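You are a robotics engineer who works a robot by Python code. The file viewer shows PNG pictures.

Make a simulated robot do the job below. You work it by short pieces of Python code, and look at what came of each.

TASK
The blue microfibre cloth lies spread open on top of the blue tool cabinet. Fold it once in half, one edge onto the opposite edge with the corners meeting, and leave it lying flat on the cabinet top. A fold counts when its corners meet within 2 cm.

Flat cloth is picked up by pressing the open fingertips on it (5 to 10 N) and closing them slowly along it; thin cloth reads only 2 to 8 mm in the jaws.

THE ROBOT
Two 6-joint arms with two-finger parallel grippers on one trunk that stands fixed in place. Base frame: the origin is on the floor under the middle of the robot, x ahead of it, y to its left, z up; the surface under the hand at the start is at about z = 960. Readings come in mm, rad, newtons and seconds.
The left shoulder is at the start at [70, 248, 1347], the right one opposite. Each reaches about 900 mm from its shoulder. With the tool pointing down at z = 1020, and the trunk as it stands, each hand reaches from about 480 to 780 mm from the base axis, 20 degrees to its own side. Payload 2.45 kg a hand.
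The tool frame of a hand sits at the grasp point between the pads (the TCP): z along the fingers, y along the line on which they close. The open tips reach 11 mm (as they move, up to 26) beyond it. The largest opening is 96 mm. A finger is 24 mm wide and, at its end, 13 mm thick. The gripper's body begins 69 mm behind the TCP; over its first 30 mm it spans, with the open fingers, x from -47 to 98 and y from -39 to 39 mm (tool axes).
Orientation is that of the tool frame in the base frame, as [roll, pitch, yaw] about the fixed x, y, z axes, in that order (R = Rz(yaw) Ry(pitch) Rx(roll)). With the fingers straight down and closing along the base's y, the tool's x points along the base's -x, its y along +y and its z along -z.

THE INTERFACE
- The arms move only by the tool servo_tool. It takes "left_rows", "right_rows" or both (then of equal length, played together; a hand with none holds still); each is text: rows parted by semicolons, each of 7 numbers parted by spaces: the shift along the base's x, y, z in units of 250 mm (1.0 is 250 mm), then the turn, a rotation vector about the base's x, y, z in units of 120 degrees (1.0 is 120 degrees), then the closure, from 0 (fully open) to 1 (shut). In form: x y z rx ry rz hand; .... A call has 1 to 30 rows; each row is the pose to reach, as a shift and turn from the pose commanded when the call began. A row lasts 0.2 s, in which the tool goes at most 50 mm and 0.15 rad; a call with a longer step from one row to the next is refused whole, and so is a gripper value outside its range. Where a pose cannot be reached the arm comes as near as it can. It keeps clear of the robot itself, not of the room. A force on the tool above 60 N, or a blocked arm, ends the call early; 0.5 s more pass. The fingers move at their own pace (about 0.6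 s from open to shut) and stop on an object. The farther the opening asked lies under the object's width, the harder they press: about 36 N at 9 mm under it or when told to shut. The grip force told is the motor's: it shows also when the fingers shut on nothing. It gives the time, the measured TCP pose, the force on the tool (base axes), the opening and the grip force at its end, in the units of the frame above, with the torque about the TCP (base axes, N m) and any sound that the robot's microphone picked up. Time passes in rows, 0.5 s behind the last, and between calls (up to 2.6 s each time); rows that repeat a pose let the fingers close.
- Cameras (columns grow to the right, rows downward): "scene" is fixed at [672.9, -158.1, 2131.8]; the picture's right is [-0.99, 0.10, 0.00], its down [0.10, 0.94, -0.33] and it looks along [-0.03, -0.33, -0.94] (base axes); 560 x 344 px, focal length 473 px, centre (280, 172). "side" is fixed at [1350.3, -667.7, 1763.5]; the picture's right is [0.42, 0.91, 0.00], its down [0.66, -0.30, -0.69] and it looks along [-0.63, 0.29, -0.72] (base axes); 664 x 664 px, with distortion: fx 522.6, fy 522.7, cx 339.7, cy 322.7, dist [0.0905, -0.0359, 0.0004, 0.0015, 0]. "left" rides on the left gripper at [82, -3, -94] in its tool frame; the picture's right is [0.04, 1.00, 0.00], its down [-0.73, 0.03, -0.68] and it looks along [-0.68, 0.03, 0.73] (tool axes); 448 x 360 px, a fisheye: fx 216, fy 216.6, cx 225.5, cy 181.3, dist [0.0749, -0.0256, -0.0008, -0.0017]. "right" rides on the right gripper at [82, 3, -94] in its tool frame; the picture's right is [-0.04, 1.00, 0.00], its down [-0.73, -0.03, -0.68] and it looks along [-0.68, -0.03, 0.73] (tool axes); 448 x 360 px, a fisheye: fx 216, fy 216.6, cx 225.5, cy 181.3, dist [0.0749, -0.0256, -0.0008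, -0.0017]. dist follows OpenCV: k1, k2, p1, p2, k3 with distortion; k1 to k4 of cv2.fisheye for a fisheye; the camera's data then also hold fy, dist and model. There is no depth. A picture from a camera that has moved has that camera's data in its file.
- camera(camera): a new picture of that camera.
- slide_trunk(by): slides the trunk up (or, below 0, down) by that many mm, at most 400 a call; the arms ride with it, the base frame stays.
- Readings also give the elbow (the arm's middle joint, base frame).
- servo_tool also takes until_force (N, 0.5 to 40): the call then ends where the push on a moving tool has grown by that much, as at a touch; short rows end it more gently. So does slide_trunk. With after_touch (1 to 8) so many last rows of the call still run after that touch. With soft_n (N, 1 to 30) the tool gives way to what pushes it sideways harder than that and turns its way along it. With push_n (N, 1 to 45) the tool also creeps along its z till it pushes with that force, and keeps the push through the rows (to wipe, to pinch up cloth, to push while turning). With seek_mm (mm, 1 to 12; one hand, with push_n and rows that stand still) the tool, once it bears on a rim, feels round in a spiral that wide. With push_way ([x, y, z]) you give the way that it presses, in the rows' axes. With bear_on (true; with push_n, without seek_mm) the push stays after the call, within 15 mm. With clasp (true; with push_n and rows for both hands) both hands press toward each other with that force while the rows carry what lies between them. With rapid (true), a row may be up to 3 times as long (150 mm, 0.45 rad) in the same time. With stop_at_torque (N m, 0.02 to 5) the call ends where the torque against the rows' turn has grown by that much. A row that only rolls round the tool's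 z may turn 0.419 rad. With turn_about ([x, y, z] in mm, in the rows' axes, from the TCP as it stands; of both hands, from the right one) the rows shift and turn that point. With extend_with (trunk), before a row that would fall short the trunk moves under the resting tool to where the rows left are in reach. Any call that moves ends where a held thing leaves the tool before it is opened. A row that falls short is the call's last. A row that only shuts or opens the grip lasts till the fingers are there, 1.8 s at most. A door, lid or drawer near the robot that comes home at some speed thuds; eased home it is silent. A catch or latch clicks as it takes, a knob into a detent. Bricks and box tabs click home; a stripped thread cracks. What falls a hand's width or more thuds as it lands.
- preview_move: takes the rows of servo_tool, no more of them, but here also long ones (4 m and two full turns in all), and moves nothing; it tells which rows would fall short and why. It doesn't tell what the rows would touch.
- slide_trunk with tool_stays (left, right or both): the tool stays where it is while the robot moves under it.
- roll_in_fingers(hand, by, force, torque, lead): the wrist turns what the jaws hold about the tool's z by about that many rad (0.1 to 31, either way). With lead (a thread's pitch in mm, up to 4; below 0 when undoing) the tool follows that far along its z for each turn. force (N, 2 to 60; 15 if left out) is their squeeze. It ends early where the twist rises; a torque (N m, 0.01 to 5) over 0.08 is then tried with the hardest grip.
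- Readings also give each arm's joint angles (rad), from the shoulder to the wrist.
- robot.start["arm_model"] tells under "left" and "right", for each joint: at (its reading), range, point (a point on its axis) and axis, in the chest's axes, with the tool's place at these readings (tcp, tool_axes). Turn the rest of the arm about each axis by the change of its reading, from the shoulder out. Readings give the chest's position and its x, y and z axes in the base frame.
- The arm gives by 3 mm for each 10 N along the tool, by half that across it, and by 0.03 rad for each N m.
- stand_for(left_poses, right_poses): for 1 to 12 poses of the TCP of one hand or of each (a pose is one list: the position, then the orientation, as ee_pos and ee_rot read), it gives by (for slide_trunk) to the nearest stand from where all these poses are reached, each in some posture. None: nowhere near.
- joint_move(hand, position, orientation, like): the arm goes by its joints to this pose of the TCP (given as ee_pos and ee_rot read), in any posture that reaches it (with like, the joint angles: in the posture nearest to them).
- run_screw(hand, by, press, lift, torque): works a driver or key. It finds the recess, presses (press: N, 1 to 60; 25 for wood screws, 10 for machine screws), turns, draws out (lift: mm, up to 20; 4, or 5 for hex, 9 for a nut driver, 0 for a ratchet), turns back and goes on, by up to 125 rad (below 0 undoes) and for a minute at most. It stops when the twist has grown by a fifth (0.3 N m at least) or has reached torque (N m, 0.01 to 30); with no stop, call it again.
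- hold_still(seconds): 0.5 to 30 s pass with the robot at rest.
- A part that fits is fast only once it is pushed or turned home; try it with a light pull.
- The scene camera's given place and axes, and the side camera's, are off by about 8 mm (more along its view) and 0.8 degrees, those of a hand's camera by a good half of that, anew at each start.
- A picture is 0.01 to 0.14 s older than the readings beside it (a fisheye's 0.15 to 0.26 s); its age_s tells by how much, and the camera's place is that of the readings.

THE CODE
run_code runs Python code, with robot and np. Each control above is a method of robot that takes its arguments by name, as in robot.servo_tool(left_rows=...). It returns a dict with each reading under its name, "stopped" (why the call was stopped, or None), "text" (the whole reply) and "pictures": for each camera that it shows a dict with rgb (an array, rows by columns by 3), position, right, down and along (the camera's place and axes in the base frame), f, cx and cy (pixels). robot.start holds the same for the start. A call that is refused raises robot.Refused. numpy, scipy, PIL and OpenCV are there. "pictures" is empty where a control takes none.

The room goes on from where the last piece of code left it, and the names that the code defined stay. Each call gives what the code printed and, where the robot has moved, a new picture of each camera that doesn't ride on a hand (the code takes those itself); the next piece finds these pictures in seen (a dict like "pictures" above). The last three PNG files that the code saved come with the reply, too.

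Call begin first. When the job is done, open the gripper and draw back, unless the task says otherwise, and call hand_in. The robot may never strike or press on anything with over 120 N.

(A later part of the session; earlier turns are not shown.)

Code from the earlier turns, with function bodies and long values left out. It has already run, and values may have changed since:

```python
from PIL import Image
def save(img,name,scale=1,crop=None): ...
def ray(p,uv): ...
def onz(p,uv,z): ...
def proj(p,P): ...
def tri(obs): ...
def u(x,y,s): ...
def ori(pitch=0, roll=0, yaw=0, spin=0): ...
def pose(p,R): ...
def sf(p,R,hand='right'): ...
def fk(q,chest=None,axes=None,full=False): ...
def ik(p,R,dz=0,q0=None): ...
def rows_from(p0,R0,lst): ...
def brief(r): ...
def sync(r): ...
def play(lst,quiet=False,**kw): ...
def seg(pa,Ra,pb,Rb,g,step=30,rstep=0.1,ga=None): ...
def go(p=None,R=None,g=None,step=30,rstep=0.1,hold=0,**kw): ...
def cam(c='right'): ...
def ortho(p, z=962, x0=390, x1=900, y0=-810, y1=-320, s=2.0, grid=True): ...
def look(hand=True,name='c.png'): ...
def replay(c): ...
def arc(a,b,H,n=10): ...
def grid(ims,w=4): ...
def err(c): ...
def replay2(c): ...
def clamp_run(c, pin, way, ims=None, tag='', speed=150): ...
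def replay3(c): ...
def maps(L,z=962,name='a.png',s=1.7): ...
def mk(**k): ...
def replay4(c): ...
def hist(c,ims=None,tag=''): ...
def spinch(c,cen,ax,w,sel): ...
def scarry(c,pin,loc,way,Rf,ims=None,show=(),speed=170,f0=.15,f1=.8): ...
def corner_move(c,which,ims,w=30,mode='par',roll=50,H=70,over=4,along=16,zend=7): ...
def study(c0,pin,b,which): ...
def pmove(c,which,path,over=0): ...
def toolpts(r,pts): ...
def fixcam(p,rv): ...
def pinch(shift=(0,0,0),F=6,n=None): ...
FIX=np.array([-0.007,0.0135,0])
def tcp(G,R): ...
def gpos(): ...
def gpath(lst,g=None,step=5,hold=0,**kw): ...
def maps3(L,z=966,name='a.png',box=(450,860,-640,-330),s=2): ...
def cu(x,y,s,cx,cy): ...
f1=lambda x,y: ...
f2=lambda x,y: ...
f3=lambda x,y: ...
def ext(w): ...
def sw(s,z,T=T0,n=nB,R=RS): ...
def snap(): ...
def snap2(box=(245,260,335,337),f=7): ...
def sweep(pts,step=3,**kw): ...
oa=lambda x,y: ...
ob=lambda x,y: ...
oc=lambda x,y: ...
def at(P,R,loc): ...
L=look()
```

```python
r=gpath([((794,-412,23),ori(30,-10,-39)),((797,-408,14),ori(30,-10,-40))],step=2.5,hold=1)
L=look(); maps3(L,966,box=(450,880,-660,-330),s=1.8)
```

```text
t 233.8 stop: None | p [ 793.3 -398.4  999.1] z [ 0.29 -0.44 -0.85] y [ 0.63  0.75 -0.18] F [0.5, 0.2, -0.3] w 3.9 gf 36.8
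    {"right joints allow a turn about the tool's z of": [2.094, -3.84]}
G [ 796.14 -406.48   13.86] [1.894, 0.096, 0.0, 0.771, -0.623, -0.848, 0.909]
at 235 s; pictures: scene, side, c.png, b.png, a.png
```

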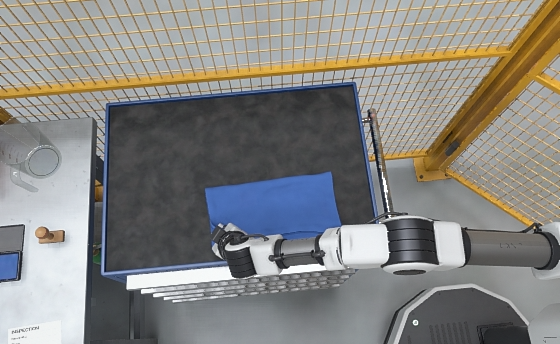

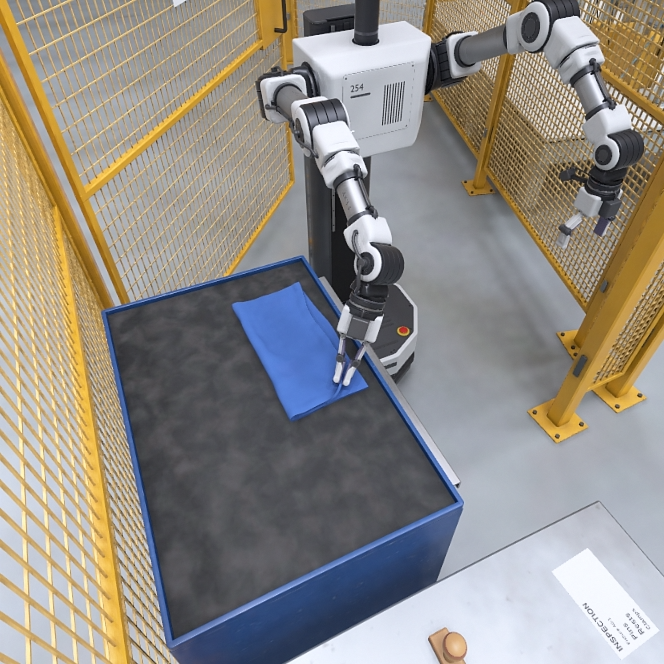

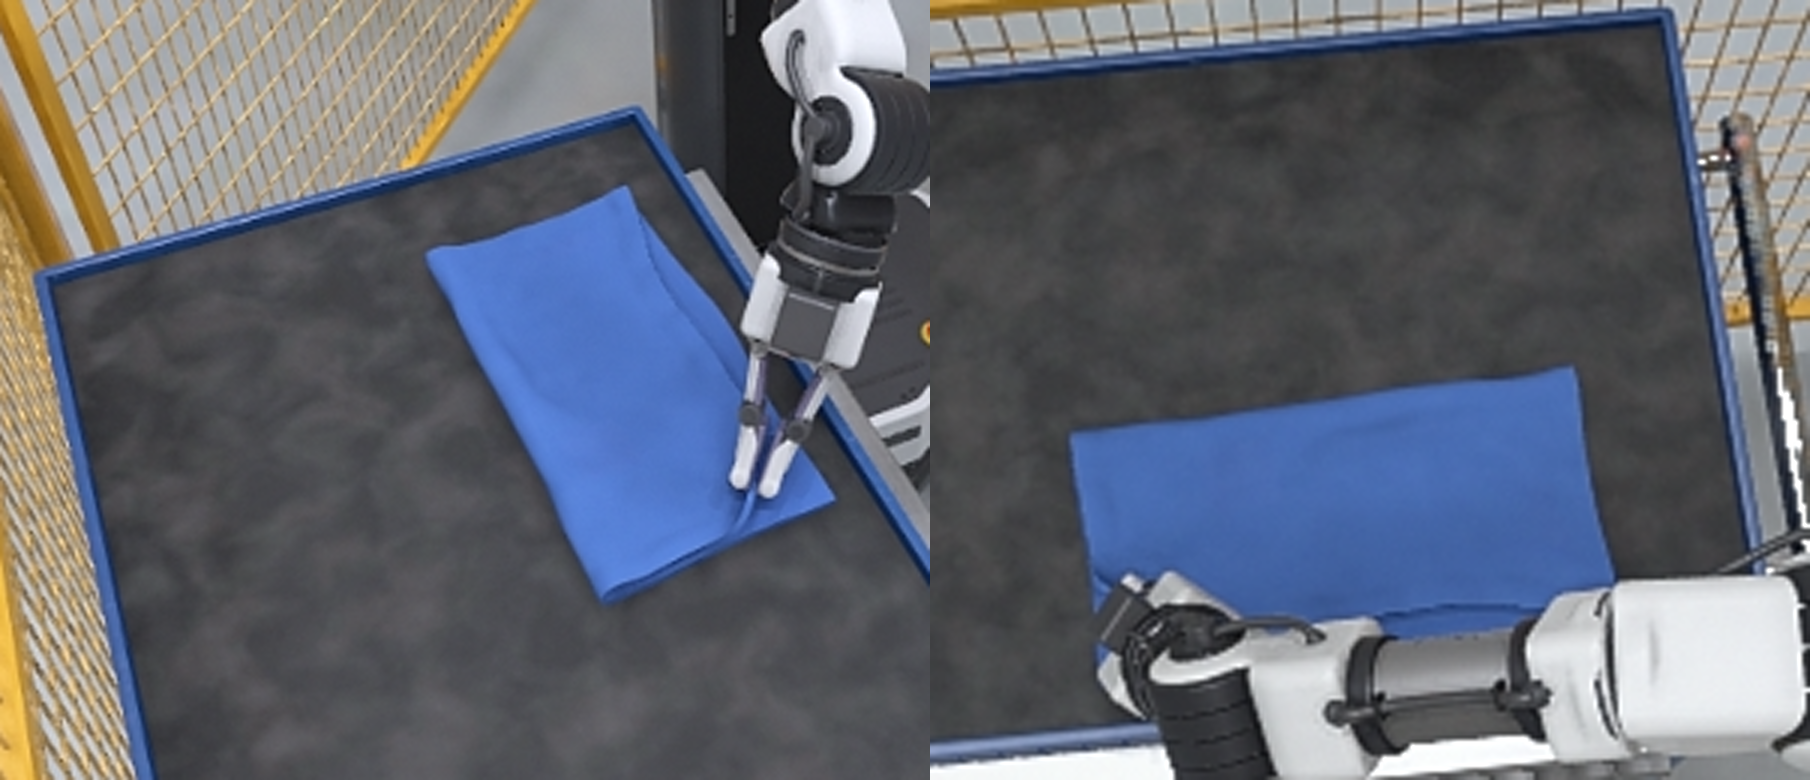

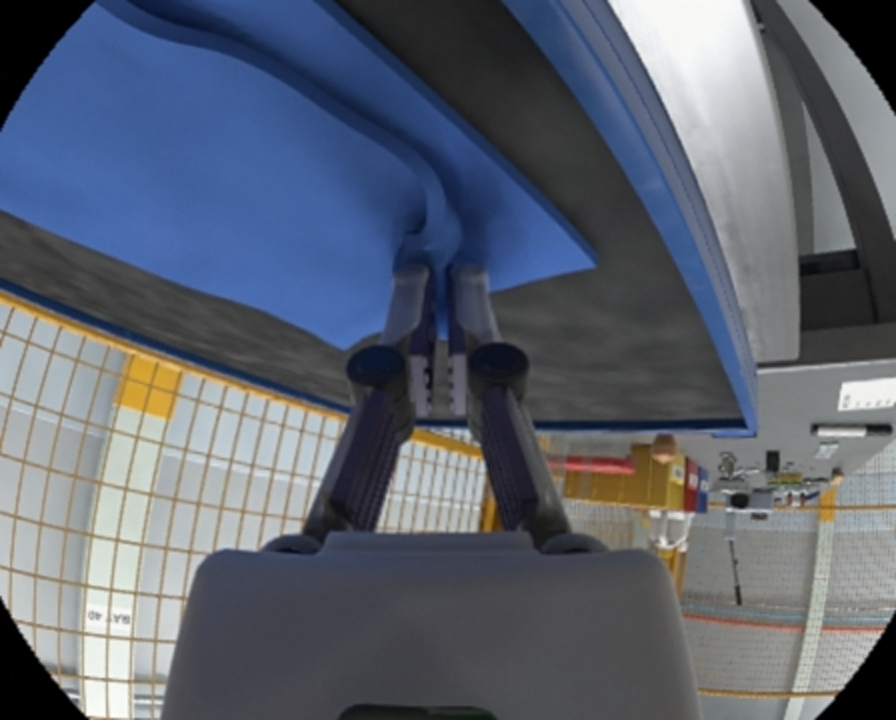

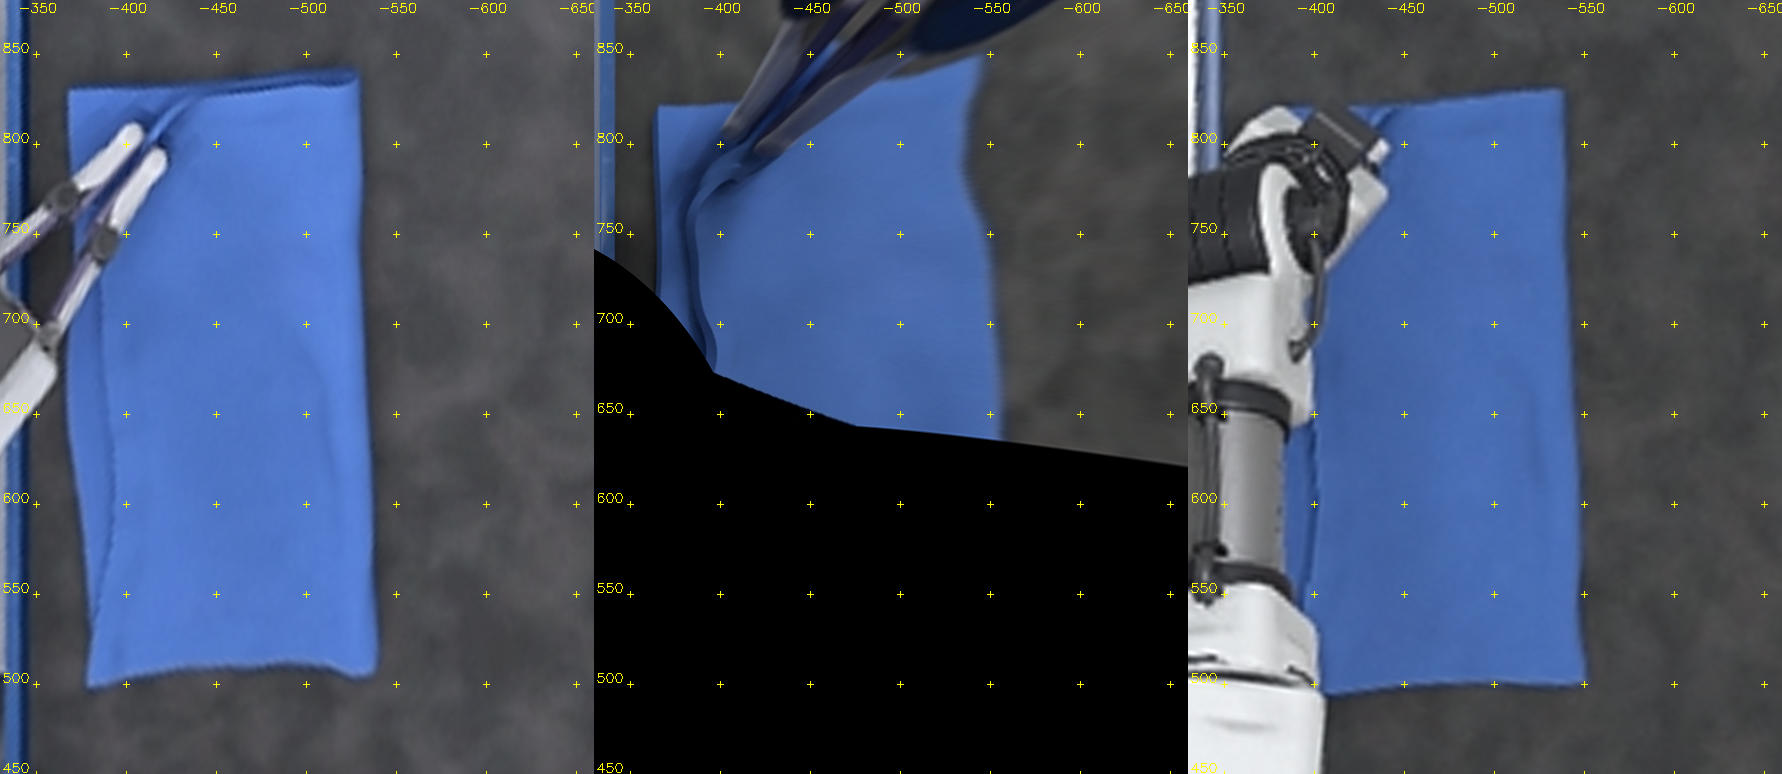

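```python
r=gpath([((791,-412,30),ori(30,-10,-39)),((785,-422,48),ori(30,-10,-38)),((778,-430,64),ori(30,-10,-37))],step=3,hold=1)
L0=look(); 
r=gpath([((777,-424,70),ori(30,-10,-37))],step=2,hold=1)
L=look(); 
k=dict(s=1.8,x0=450,x1=880,y0=-660,y1=-330)
Image.fromarray(np.hstack([ortho(L0['side'],966,**k),ortho(L['side'],966,**k),ortho(fixcam(L['right'],FIX),966,**k)])).save('a.png')
```

```text
t 242.4 stop: None | p [ 772.1 -420.3 1051. ] z [ 0.31 -0.42 -0.85] y [ 0.59  0.79 -0.18] F [-0.6, 0.6, 1.2] w 3.1 gf 33.7
    {"right joints allow a turn about the tool's z of": [2.094, -3.84]}
G [ 775.42 -428.19   65.76] [2.061, 0.147, 0.0, 0.963, -0.661, -0.787, 0.857]
t 245.3 stop: None | p [ 773.1 -414.  1056.3] z [ 0.31 -0.42 -0.85] y [ 0.59  0.79 -0.17] F [0.3, 0.1, -0.2] w 4.9 gf 37.3
    {"right joints allow a turn about the tool's z of": [2.094, -3.84]}
G [ 776.44 -421.85   71.05] [2.07, 0.136, 0.0, 0.967, -0.656, -0.796, 0.86]
at 246 s; pictures: scene, side, c.png, b.png, a.png
```

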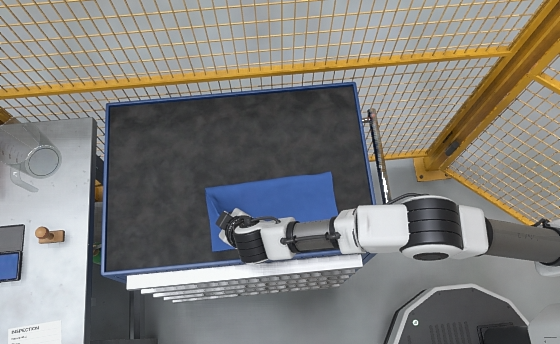

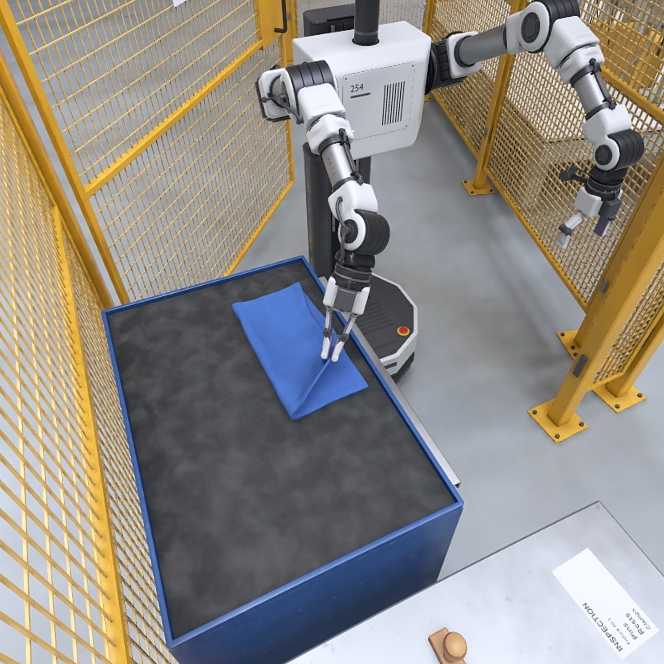

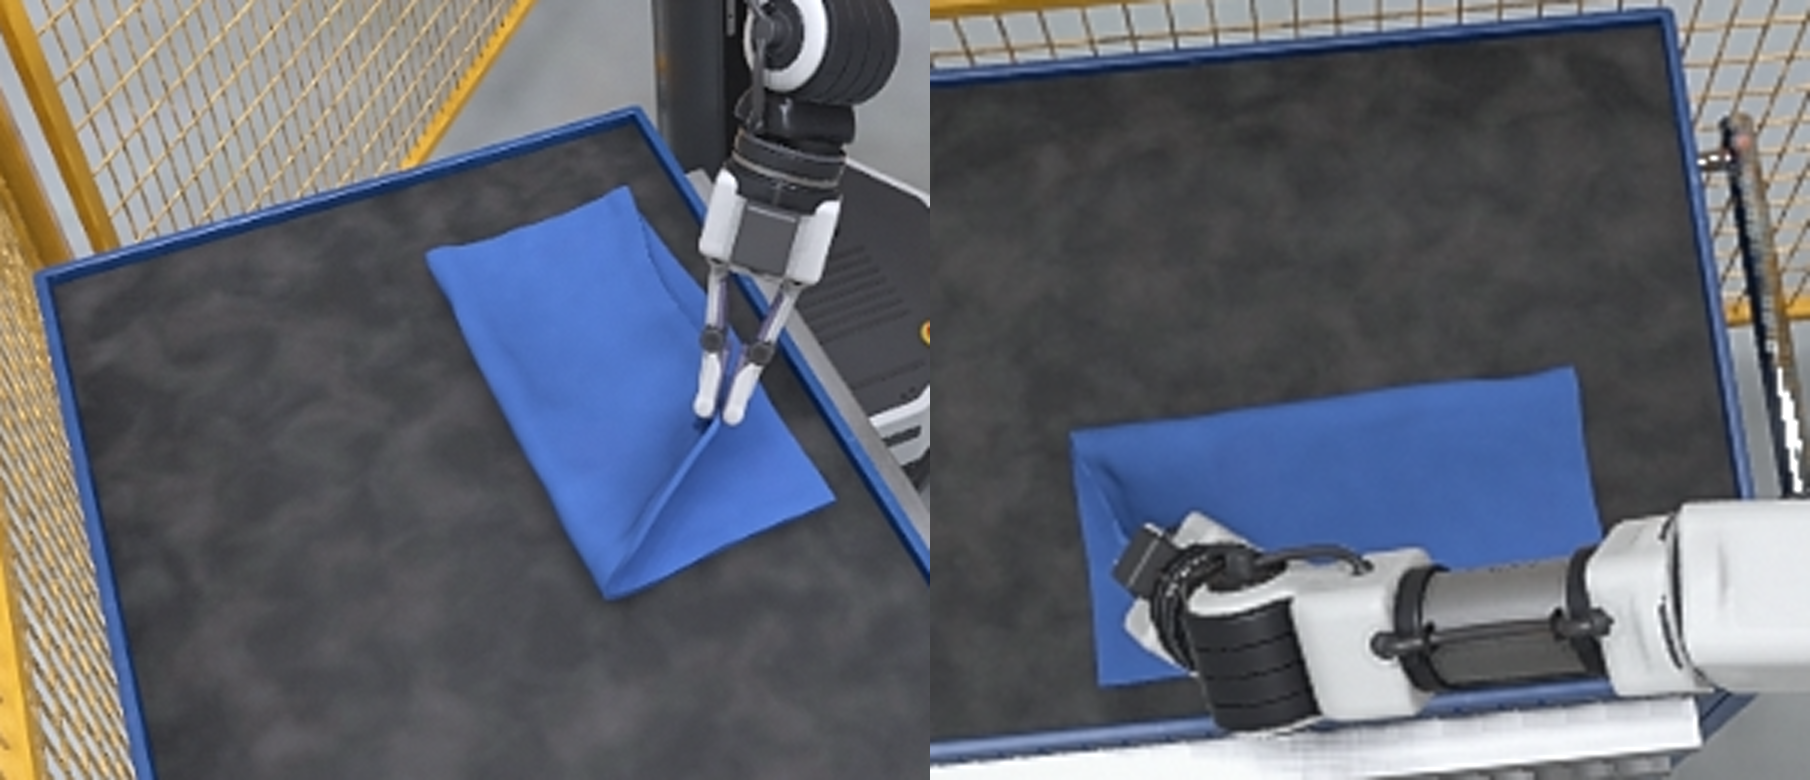

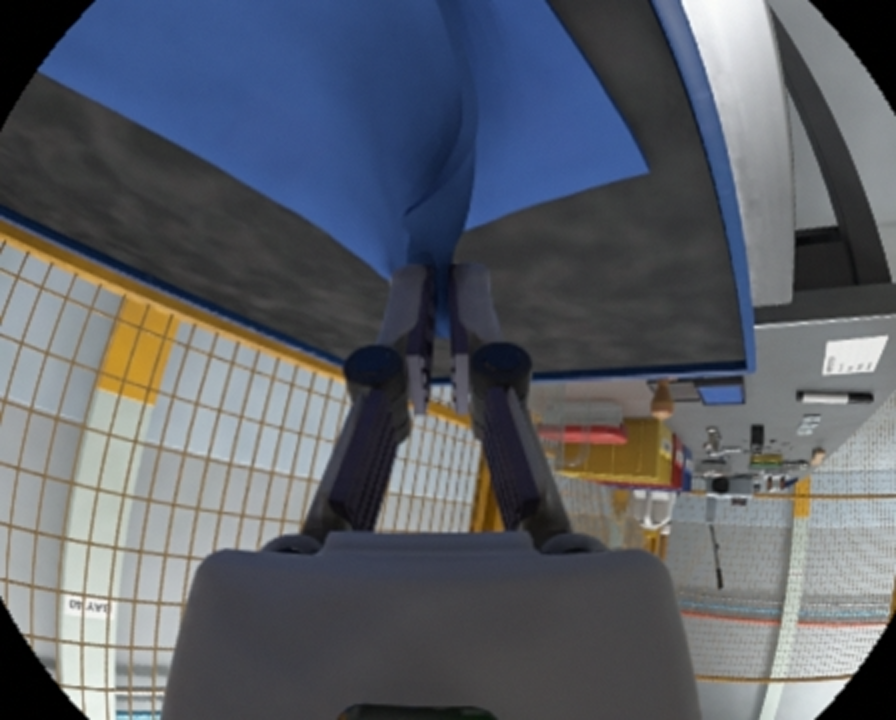

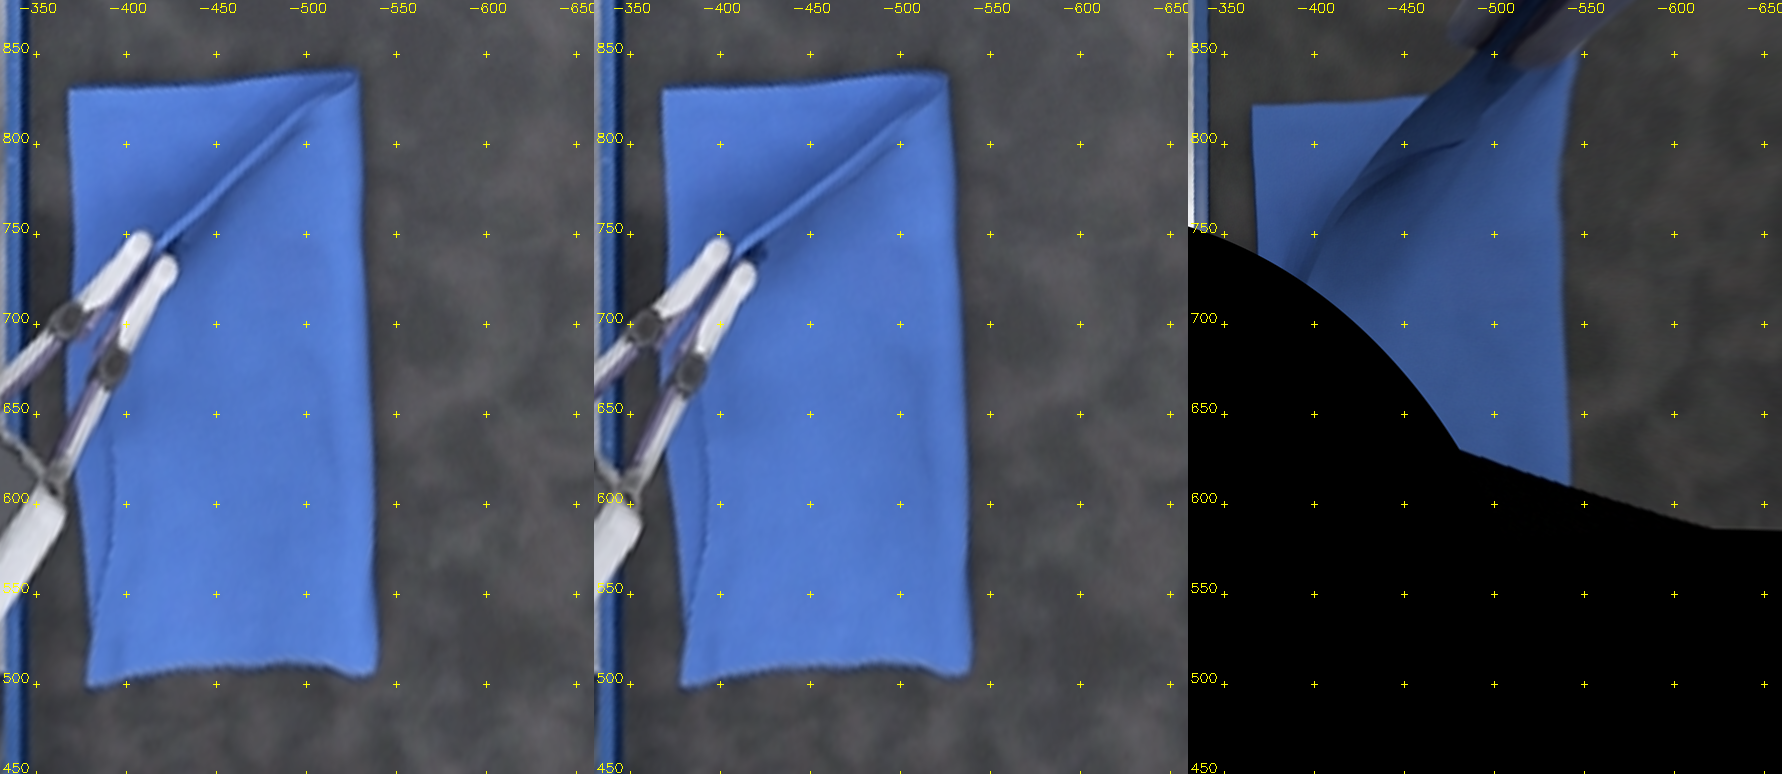

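```python
r=gpath([((776,-418,71),ori(30,-10,-37))],step=2,hold=1)
L0=look(); 
r=gpath([((775,-412,72),ori(30,-10,-37))],step=2,hold=1)
L=look(); 
Image.fromarray(np.hstack([ortho(L0['side'],966,**k),ortho(L['side'],966,**k),ortho(L['scene'],966,**k)])).save('a.png')
```

```text
t 250.2 stop: None | p [ 772.8 -408.2 1056. ] z [ 0.31 -0.43 -0.85] y [ 0.59  0.79 -0.18] F [-0.6, 0.3, -0.2] w 3.6 gf 35.9
    {"right joints allow a turn about the tool's z of": [2.094, -3.84]}
G [ 776.19 -416.18   70.8 ] [2.075, 0.126, 0.0, 0.976, -0.656, -0.796, 0.873]
t 252.9 stop: None | p [ 770.6 -403.9 1057.4] z [ 0.31 -0.42 -0.85] y [ 0.59  0.79 -0.17] F [0.3, 0.1, 0.6] w 3.1 gf 34.8
    {"right joints allow a turn about the tool's z of": [2.094, -3.84]}
G [ 774.   -411.81   72.17] [2.08, 0.119, 0.0, 0.986, -0.656, -0.796, 0.881]
at 254 s; pictures: scene, side, c.png, b.png, a.png
```

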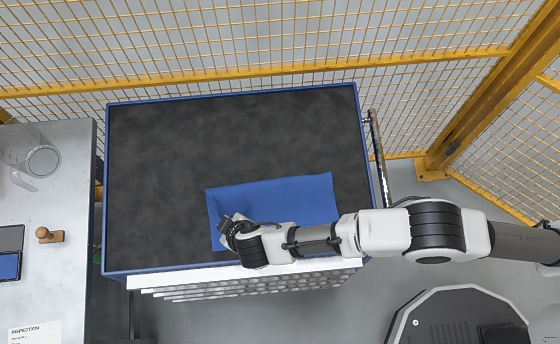

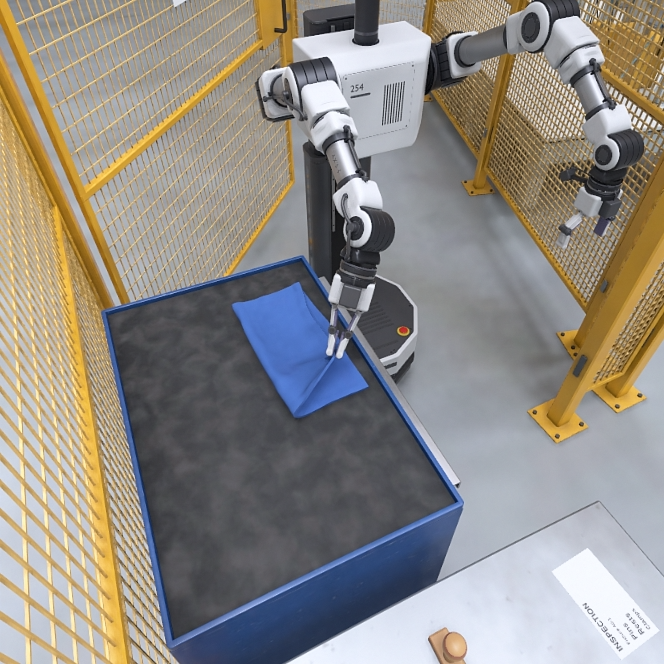

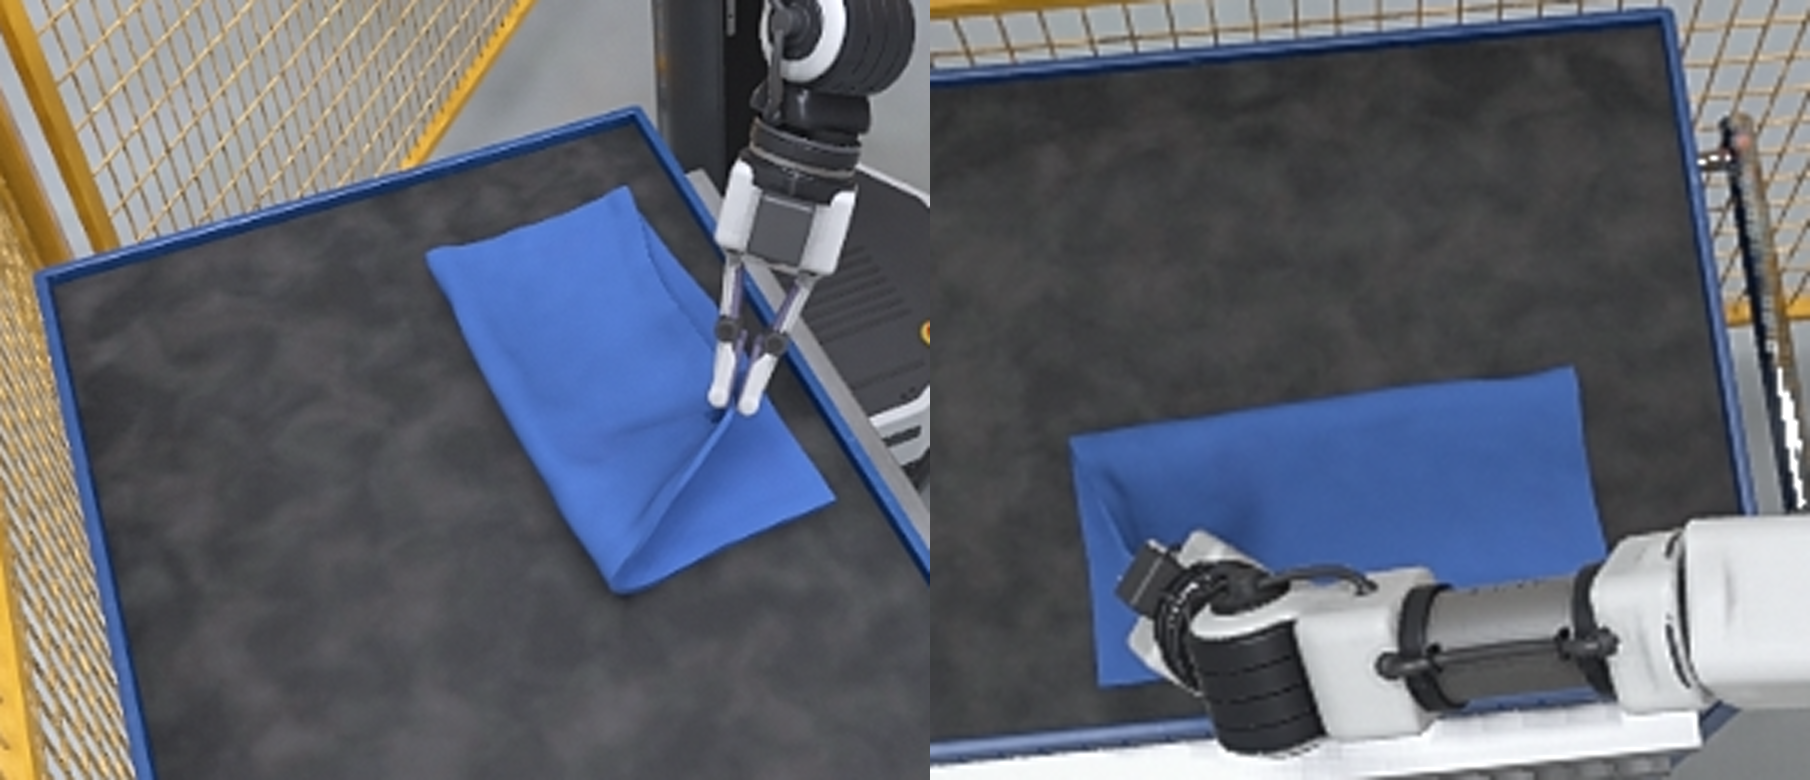

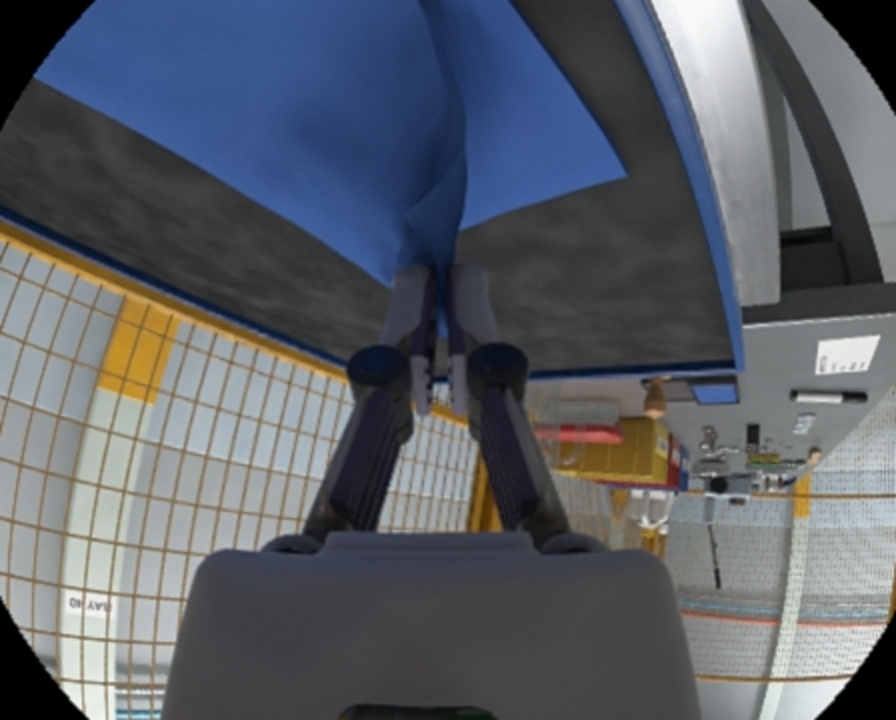

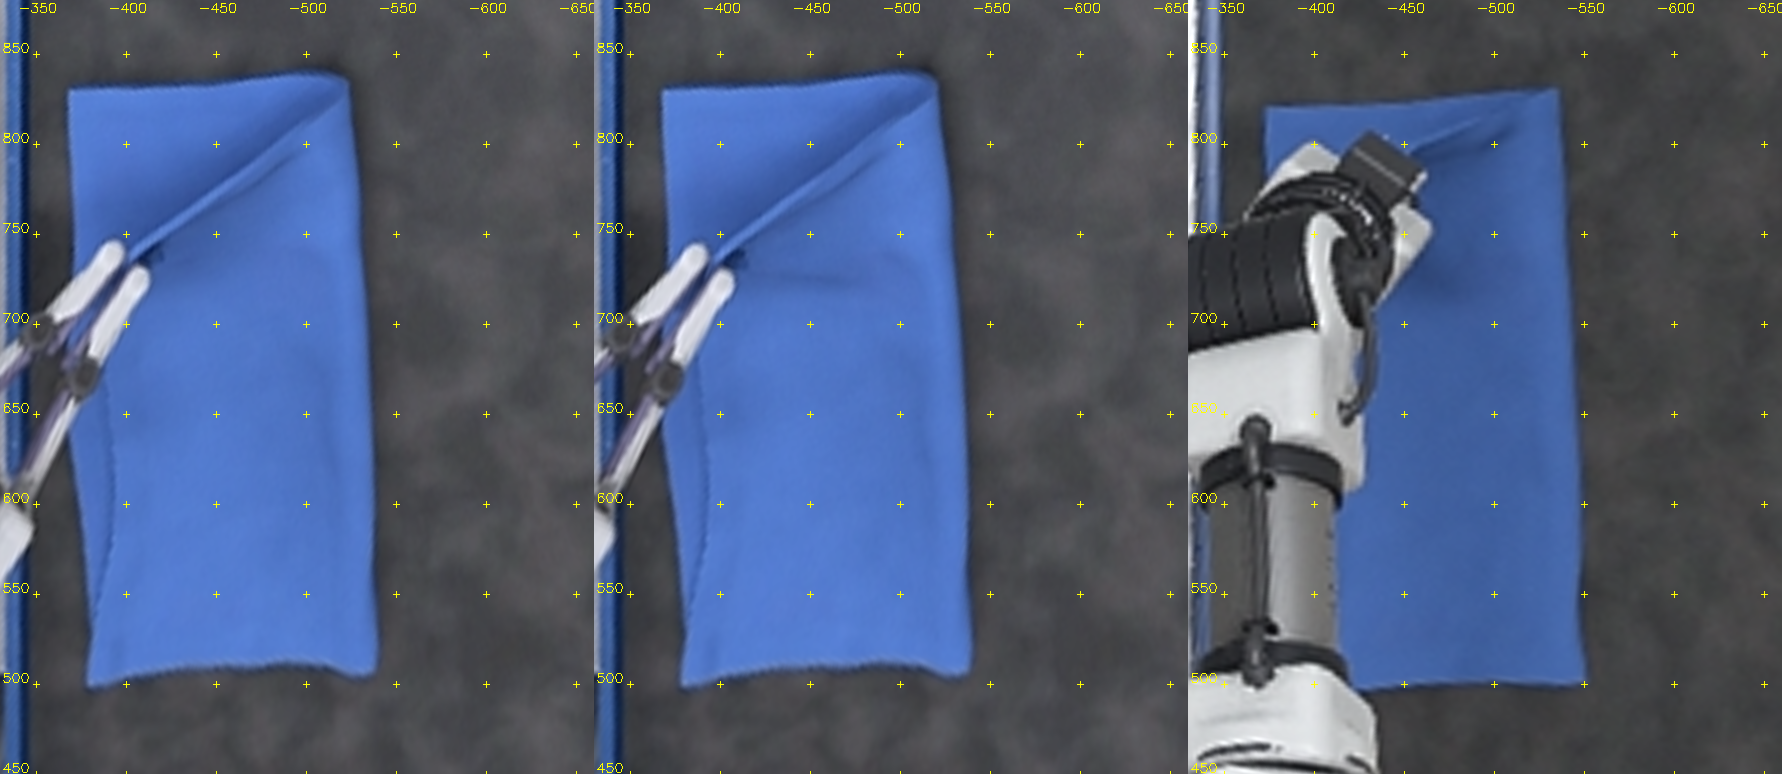

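```python
r=gpath([((778,-406,69),ori(30,-10,-38))],step=2,hold=1)
L0=look(); 
r=gpath([((782,-402,57),ori(30,-10,-38)),((787,-400,42),ori(30,-10,-39))],step=2.5,hold=1)
L=look(); 
Image.fromarray(np.hstack([ortho(L0['side'],966,**k),ortho(L['side'],966,**k),ortho(fixcam(L['right'],FIX),966,**k)])).save('a.png')
```

```text
t 257.8 stop: None | p [ 773.6 -396.3 1054. ] z [ 0.3  -0.43 -0.85] y [ 0.6   0.78 -0.18] F [0.0, 0.9, 0.4] w 3.1 gf 35.9
    {"right joints allow a turn about the tool's z of": [2.094, -3.84]}
G [ 776.73 -404.24   68.75] [2.063, 0.103, 0.0, 0.962, -0.648, -0.82, 0.899]
t 262.5 stop: None | p [ 783.3 -390.6 1026.3] z [ 0.3  -0.44 -0.85] y [ 0.62  0.76 -0.17] F [0.2, -0.2, 0.8] w 3.1 gf 36.7
    {"right joints allow a turn about the tool's z of": [2.094, -3.84]}
G [ 786.38 -398.64   41.07] [1.99, 0.087, 0.0, 0.89, -0.642, -0.824, 0.929]
at 264 s; pictures: scene, side, c.png, b.png, a.png
```

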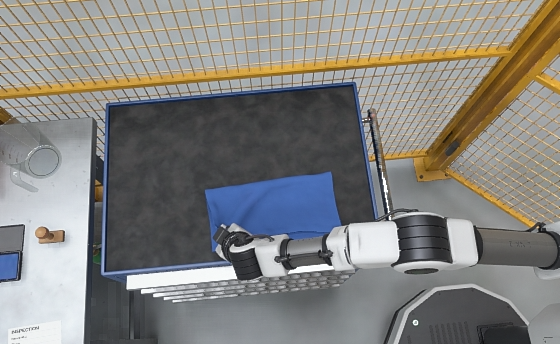

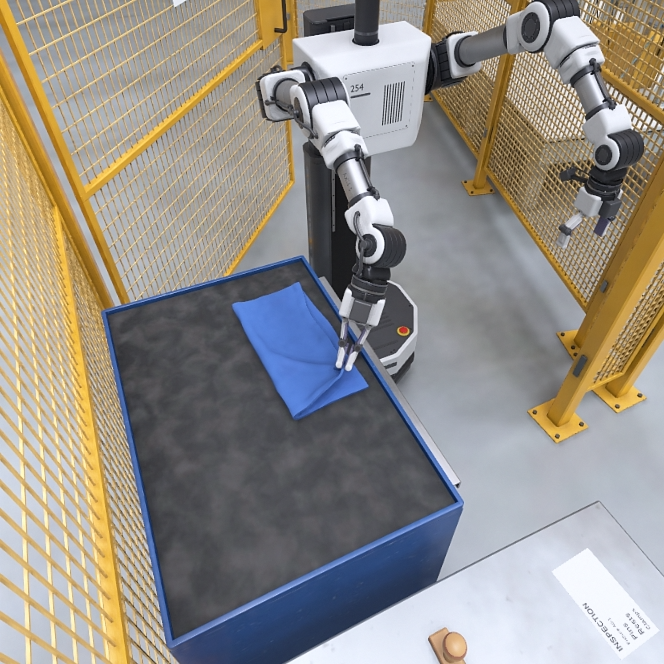

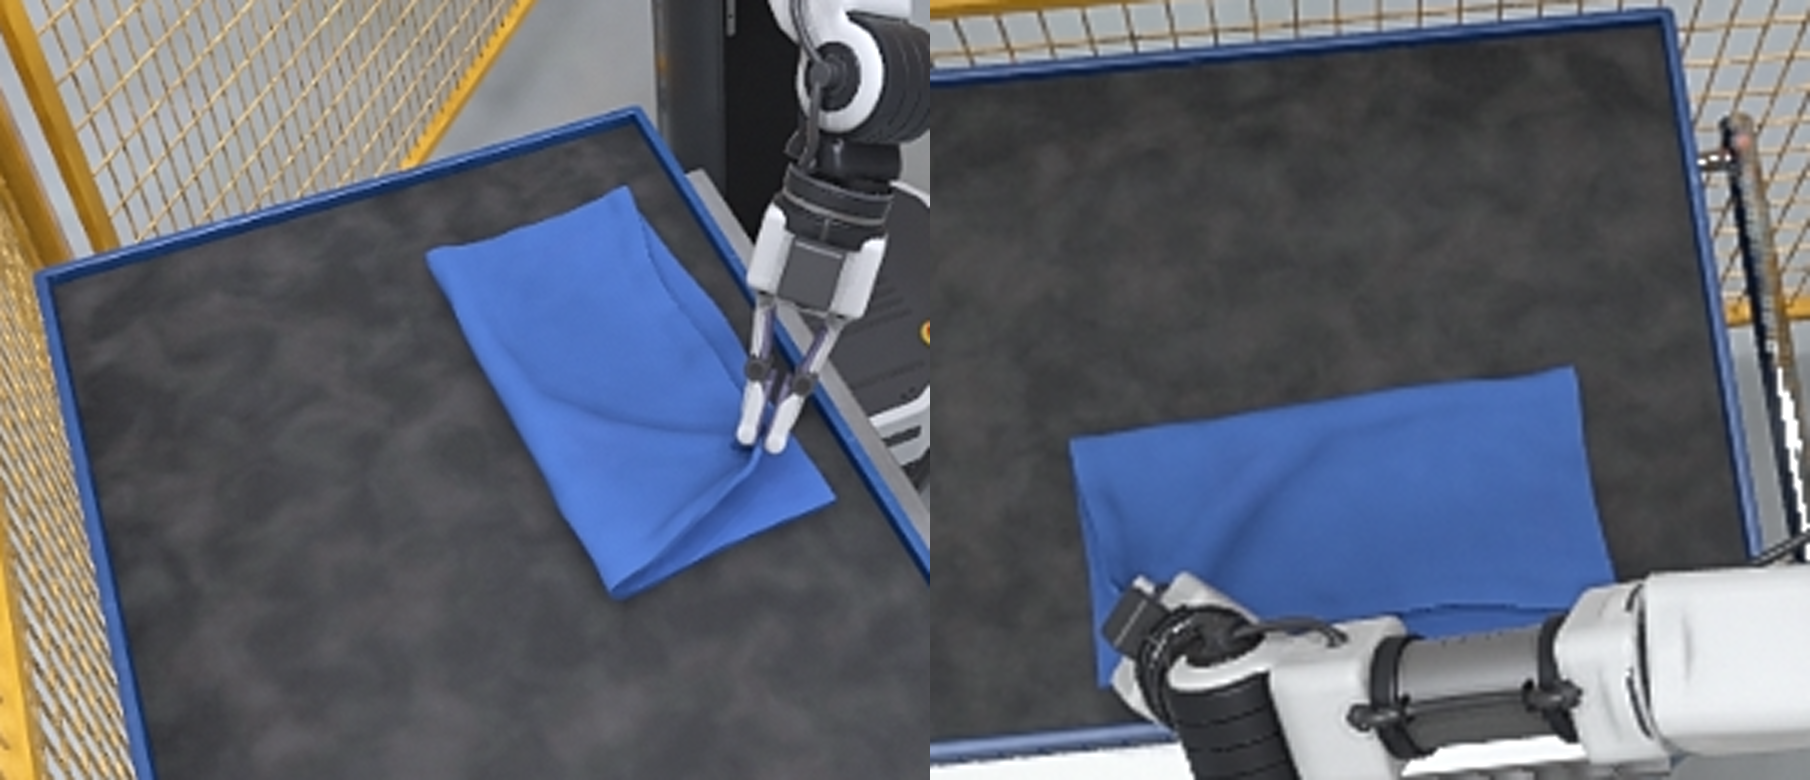

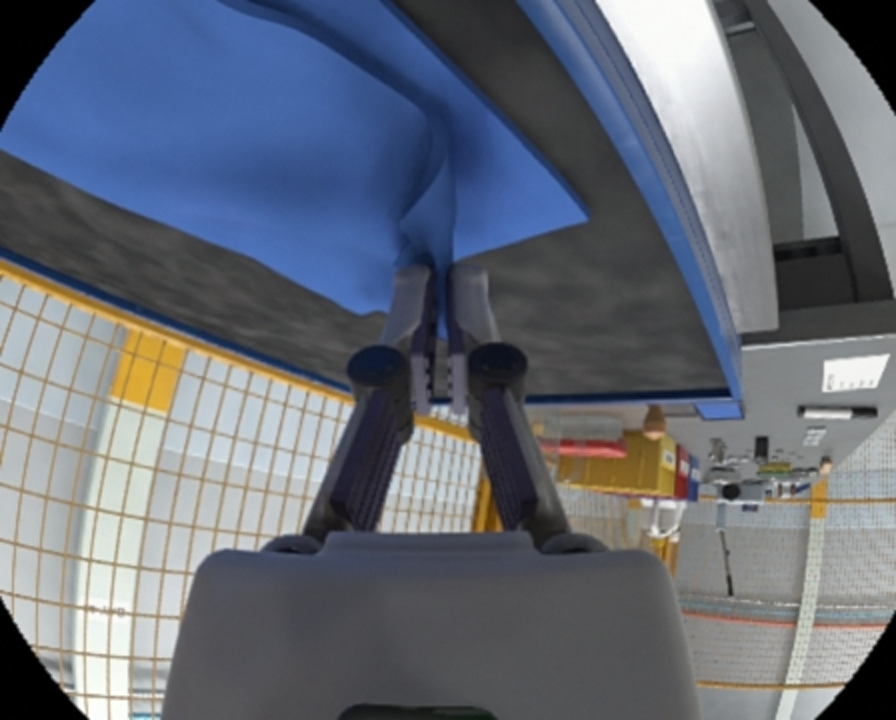

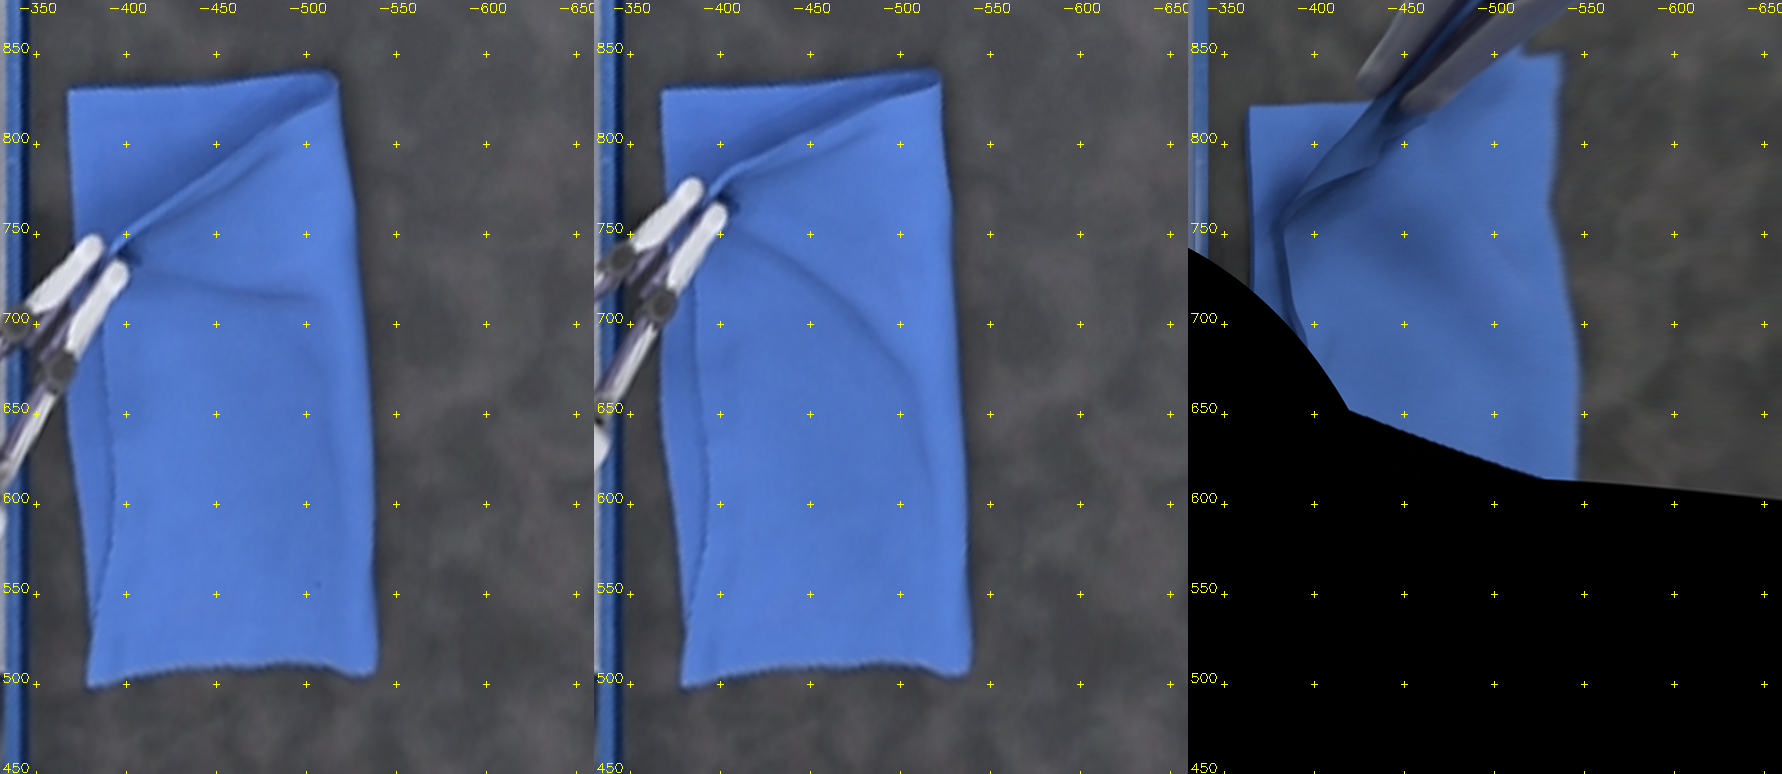

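```python
r=gpath([((791,-399,27),ori(30,-10,-39.5)),((794,-398.5,14),ori(30,-10,-40))],step=2,hold=1)
L=look(); maps3(L,966,box=(450,880,-660,-330),s=1.8)
```

```text
t 269.8 stop: None | p [ 790.8 -387.8  999.8] z [ 0.29 -0.44 -0.85] y [ 0.63  0.75 -0.18] F [0.9, 0.2, 0.4] w 3.1 gf 35.8
    {"right joints allow a turn about the tool's z of": [2.094, -3.84]}
G [ 793.67 -395.96   14.59] [1.906, 0.079, 0.0, 0.799, -0.632, -0.843, 0.939]
at 271 s; pictures: scene, side, c.png, b.png, a.png
```

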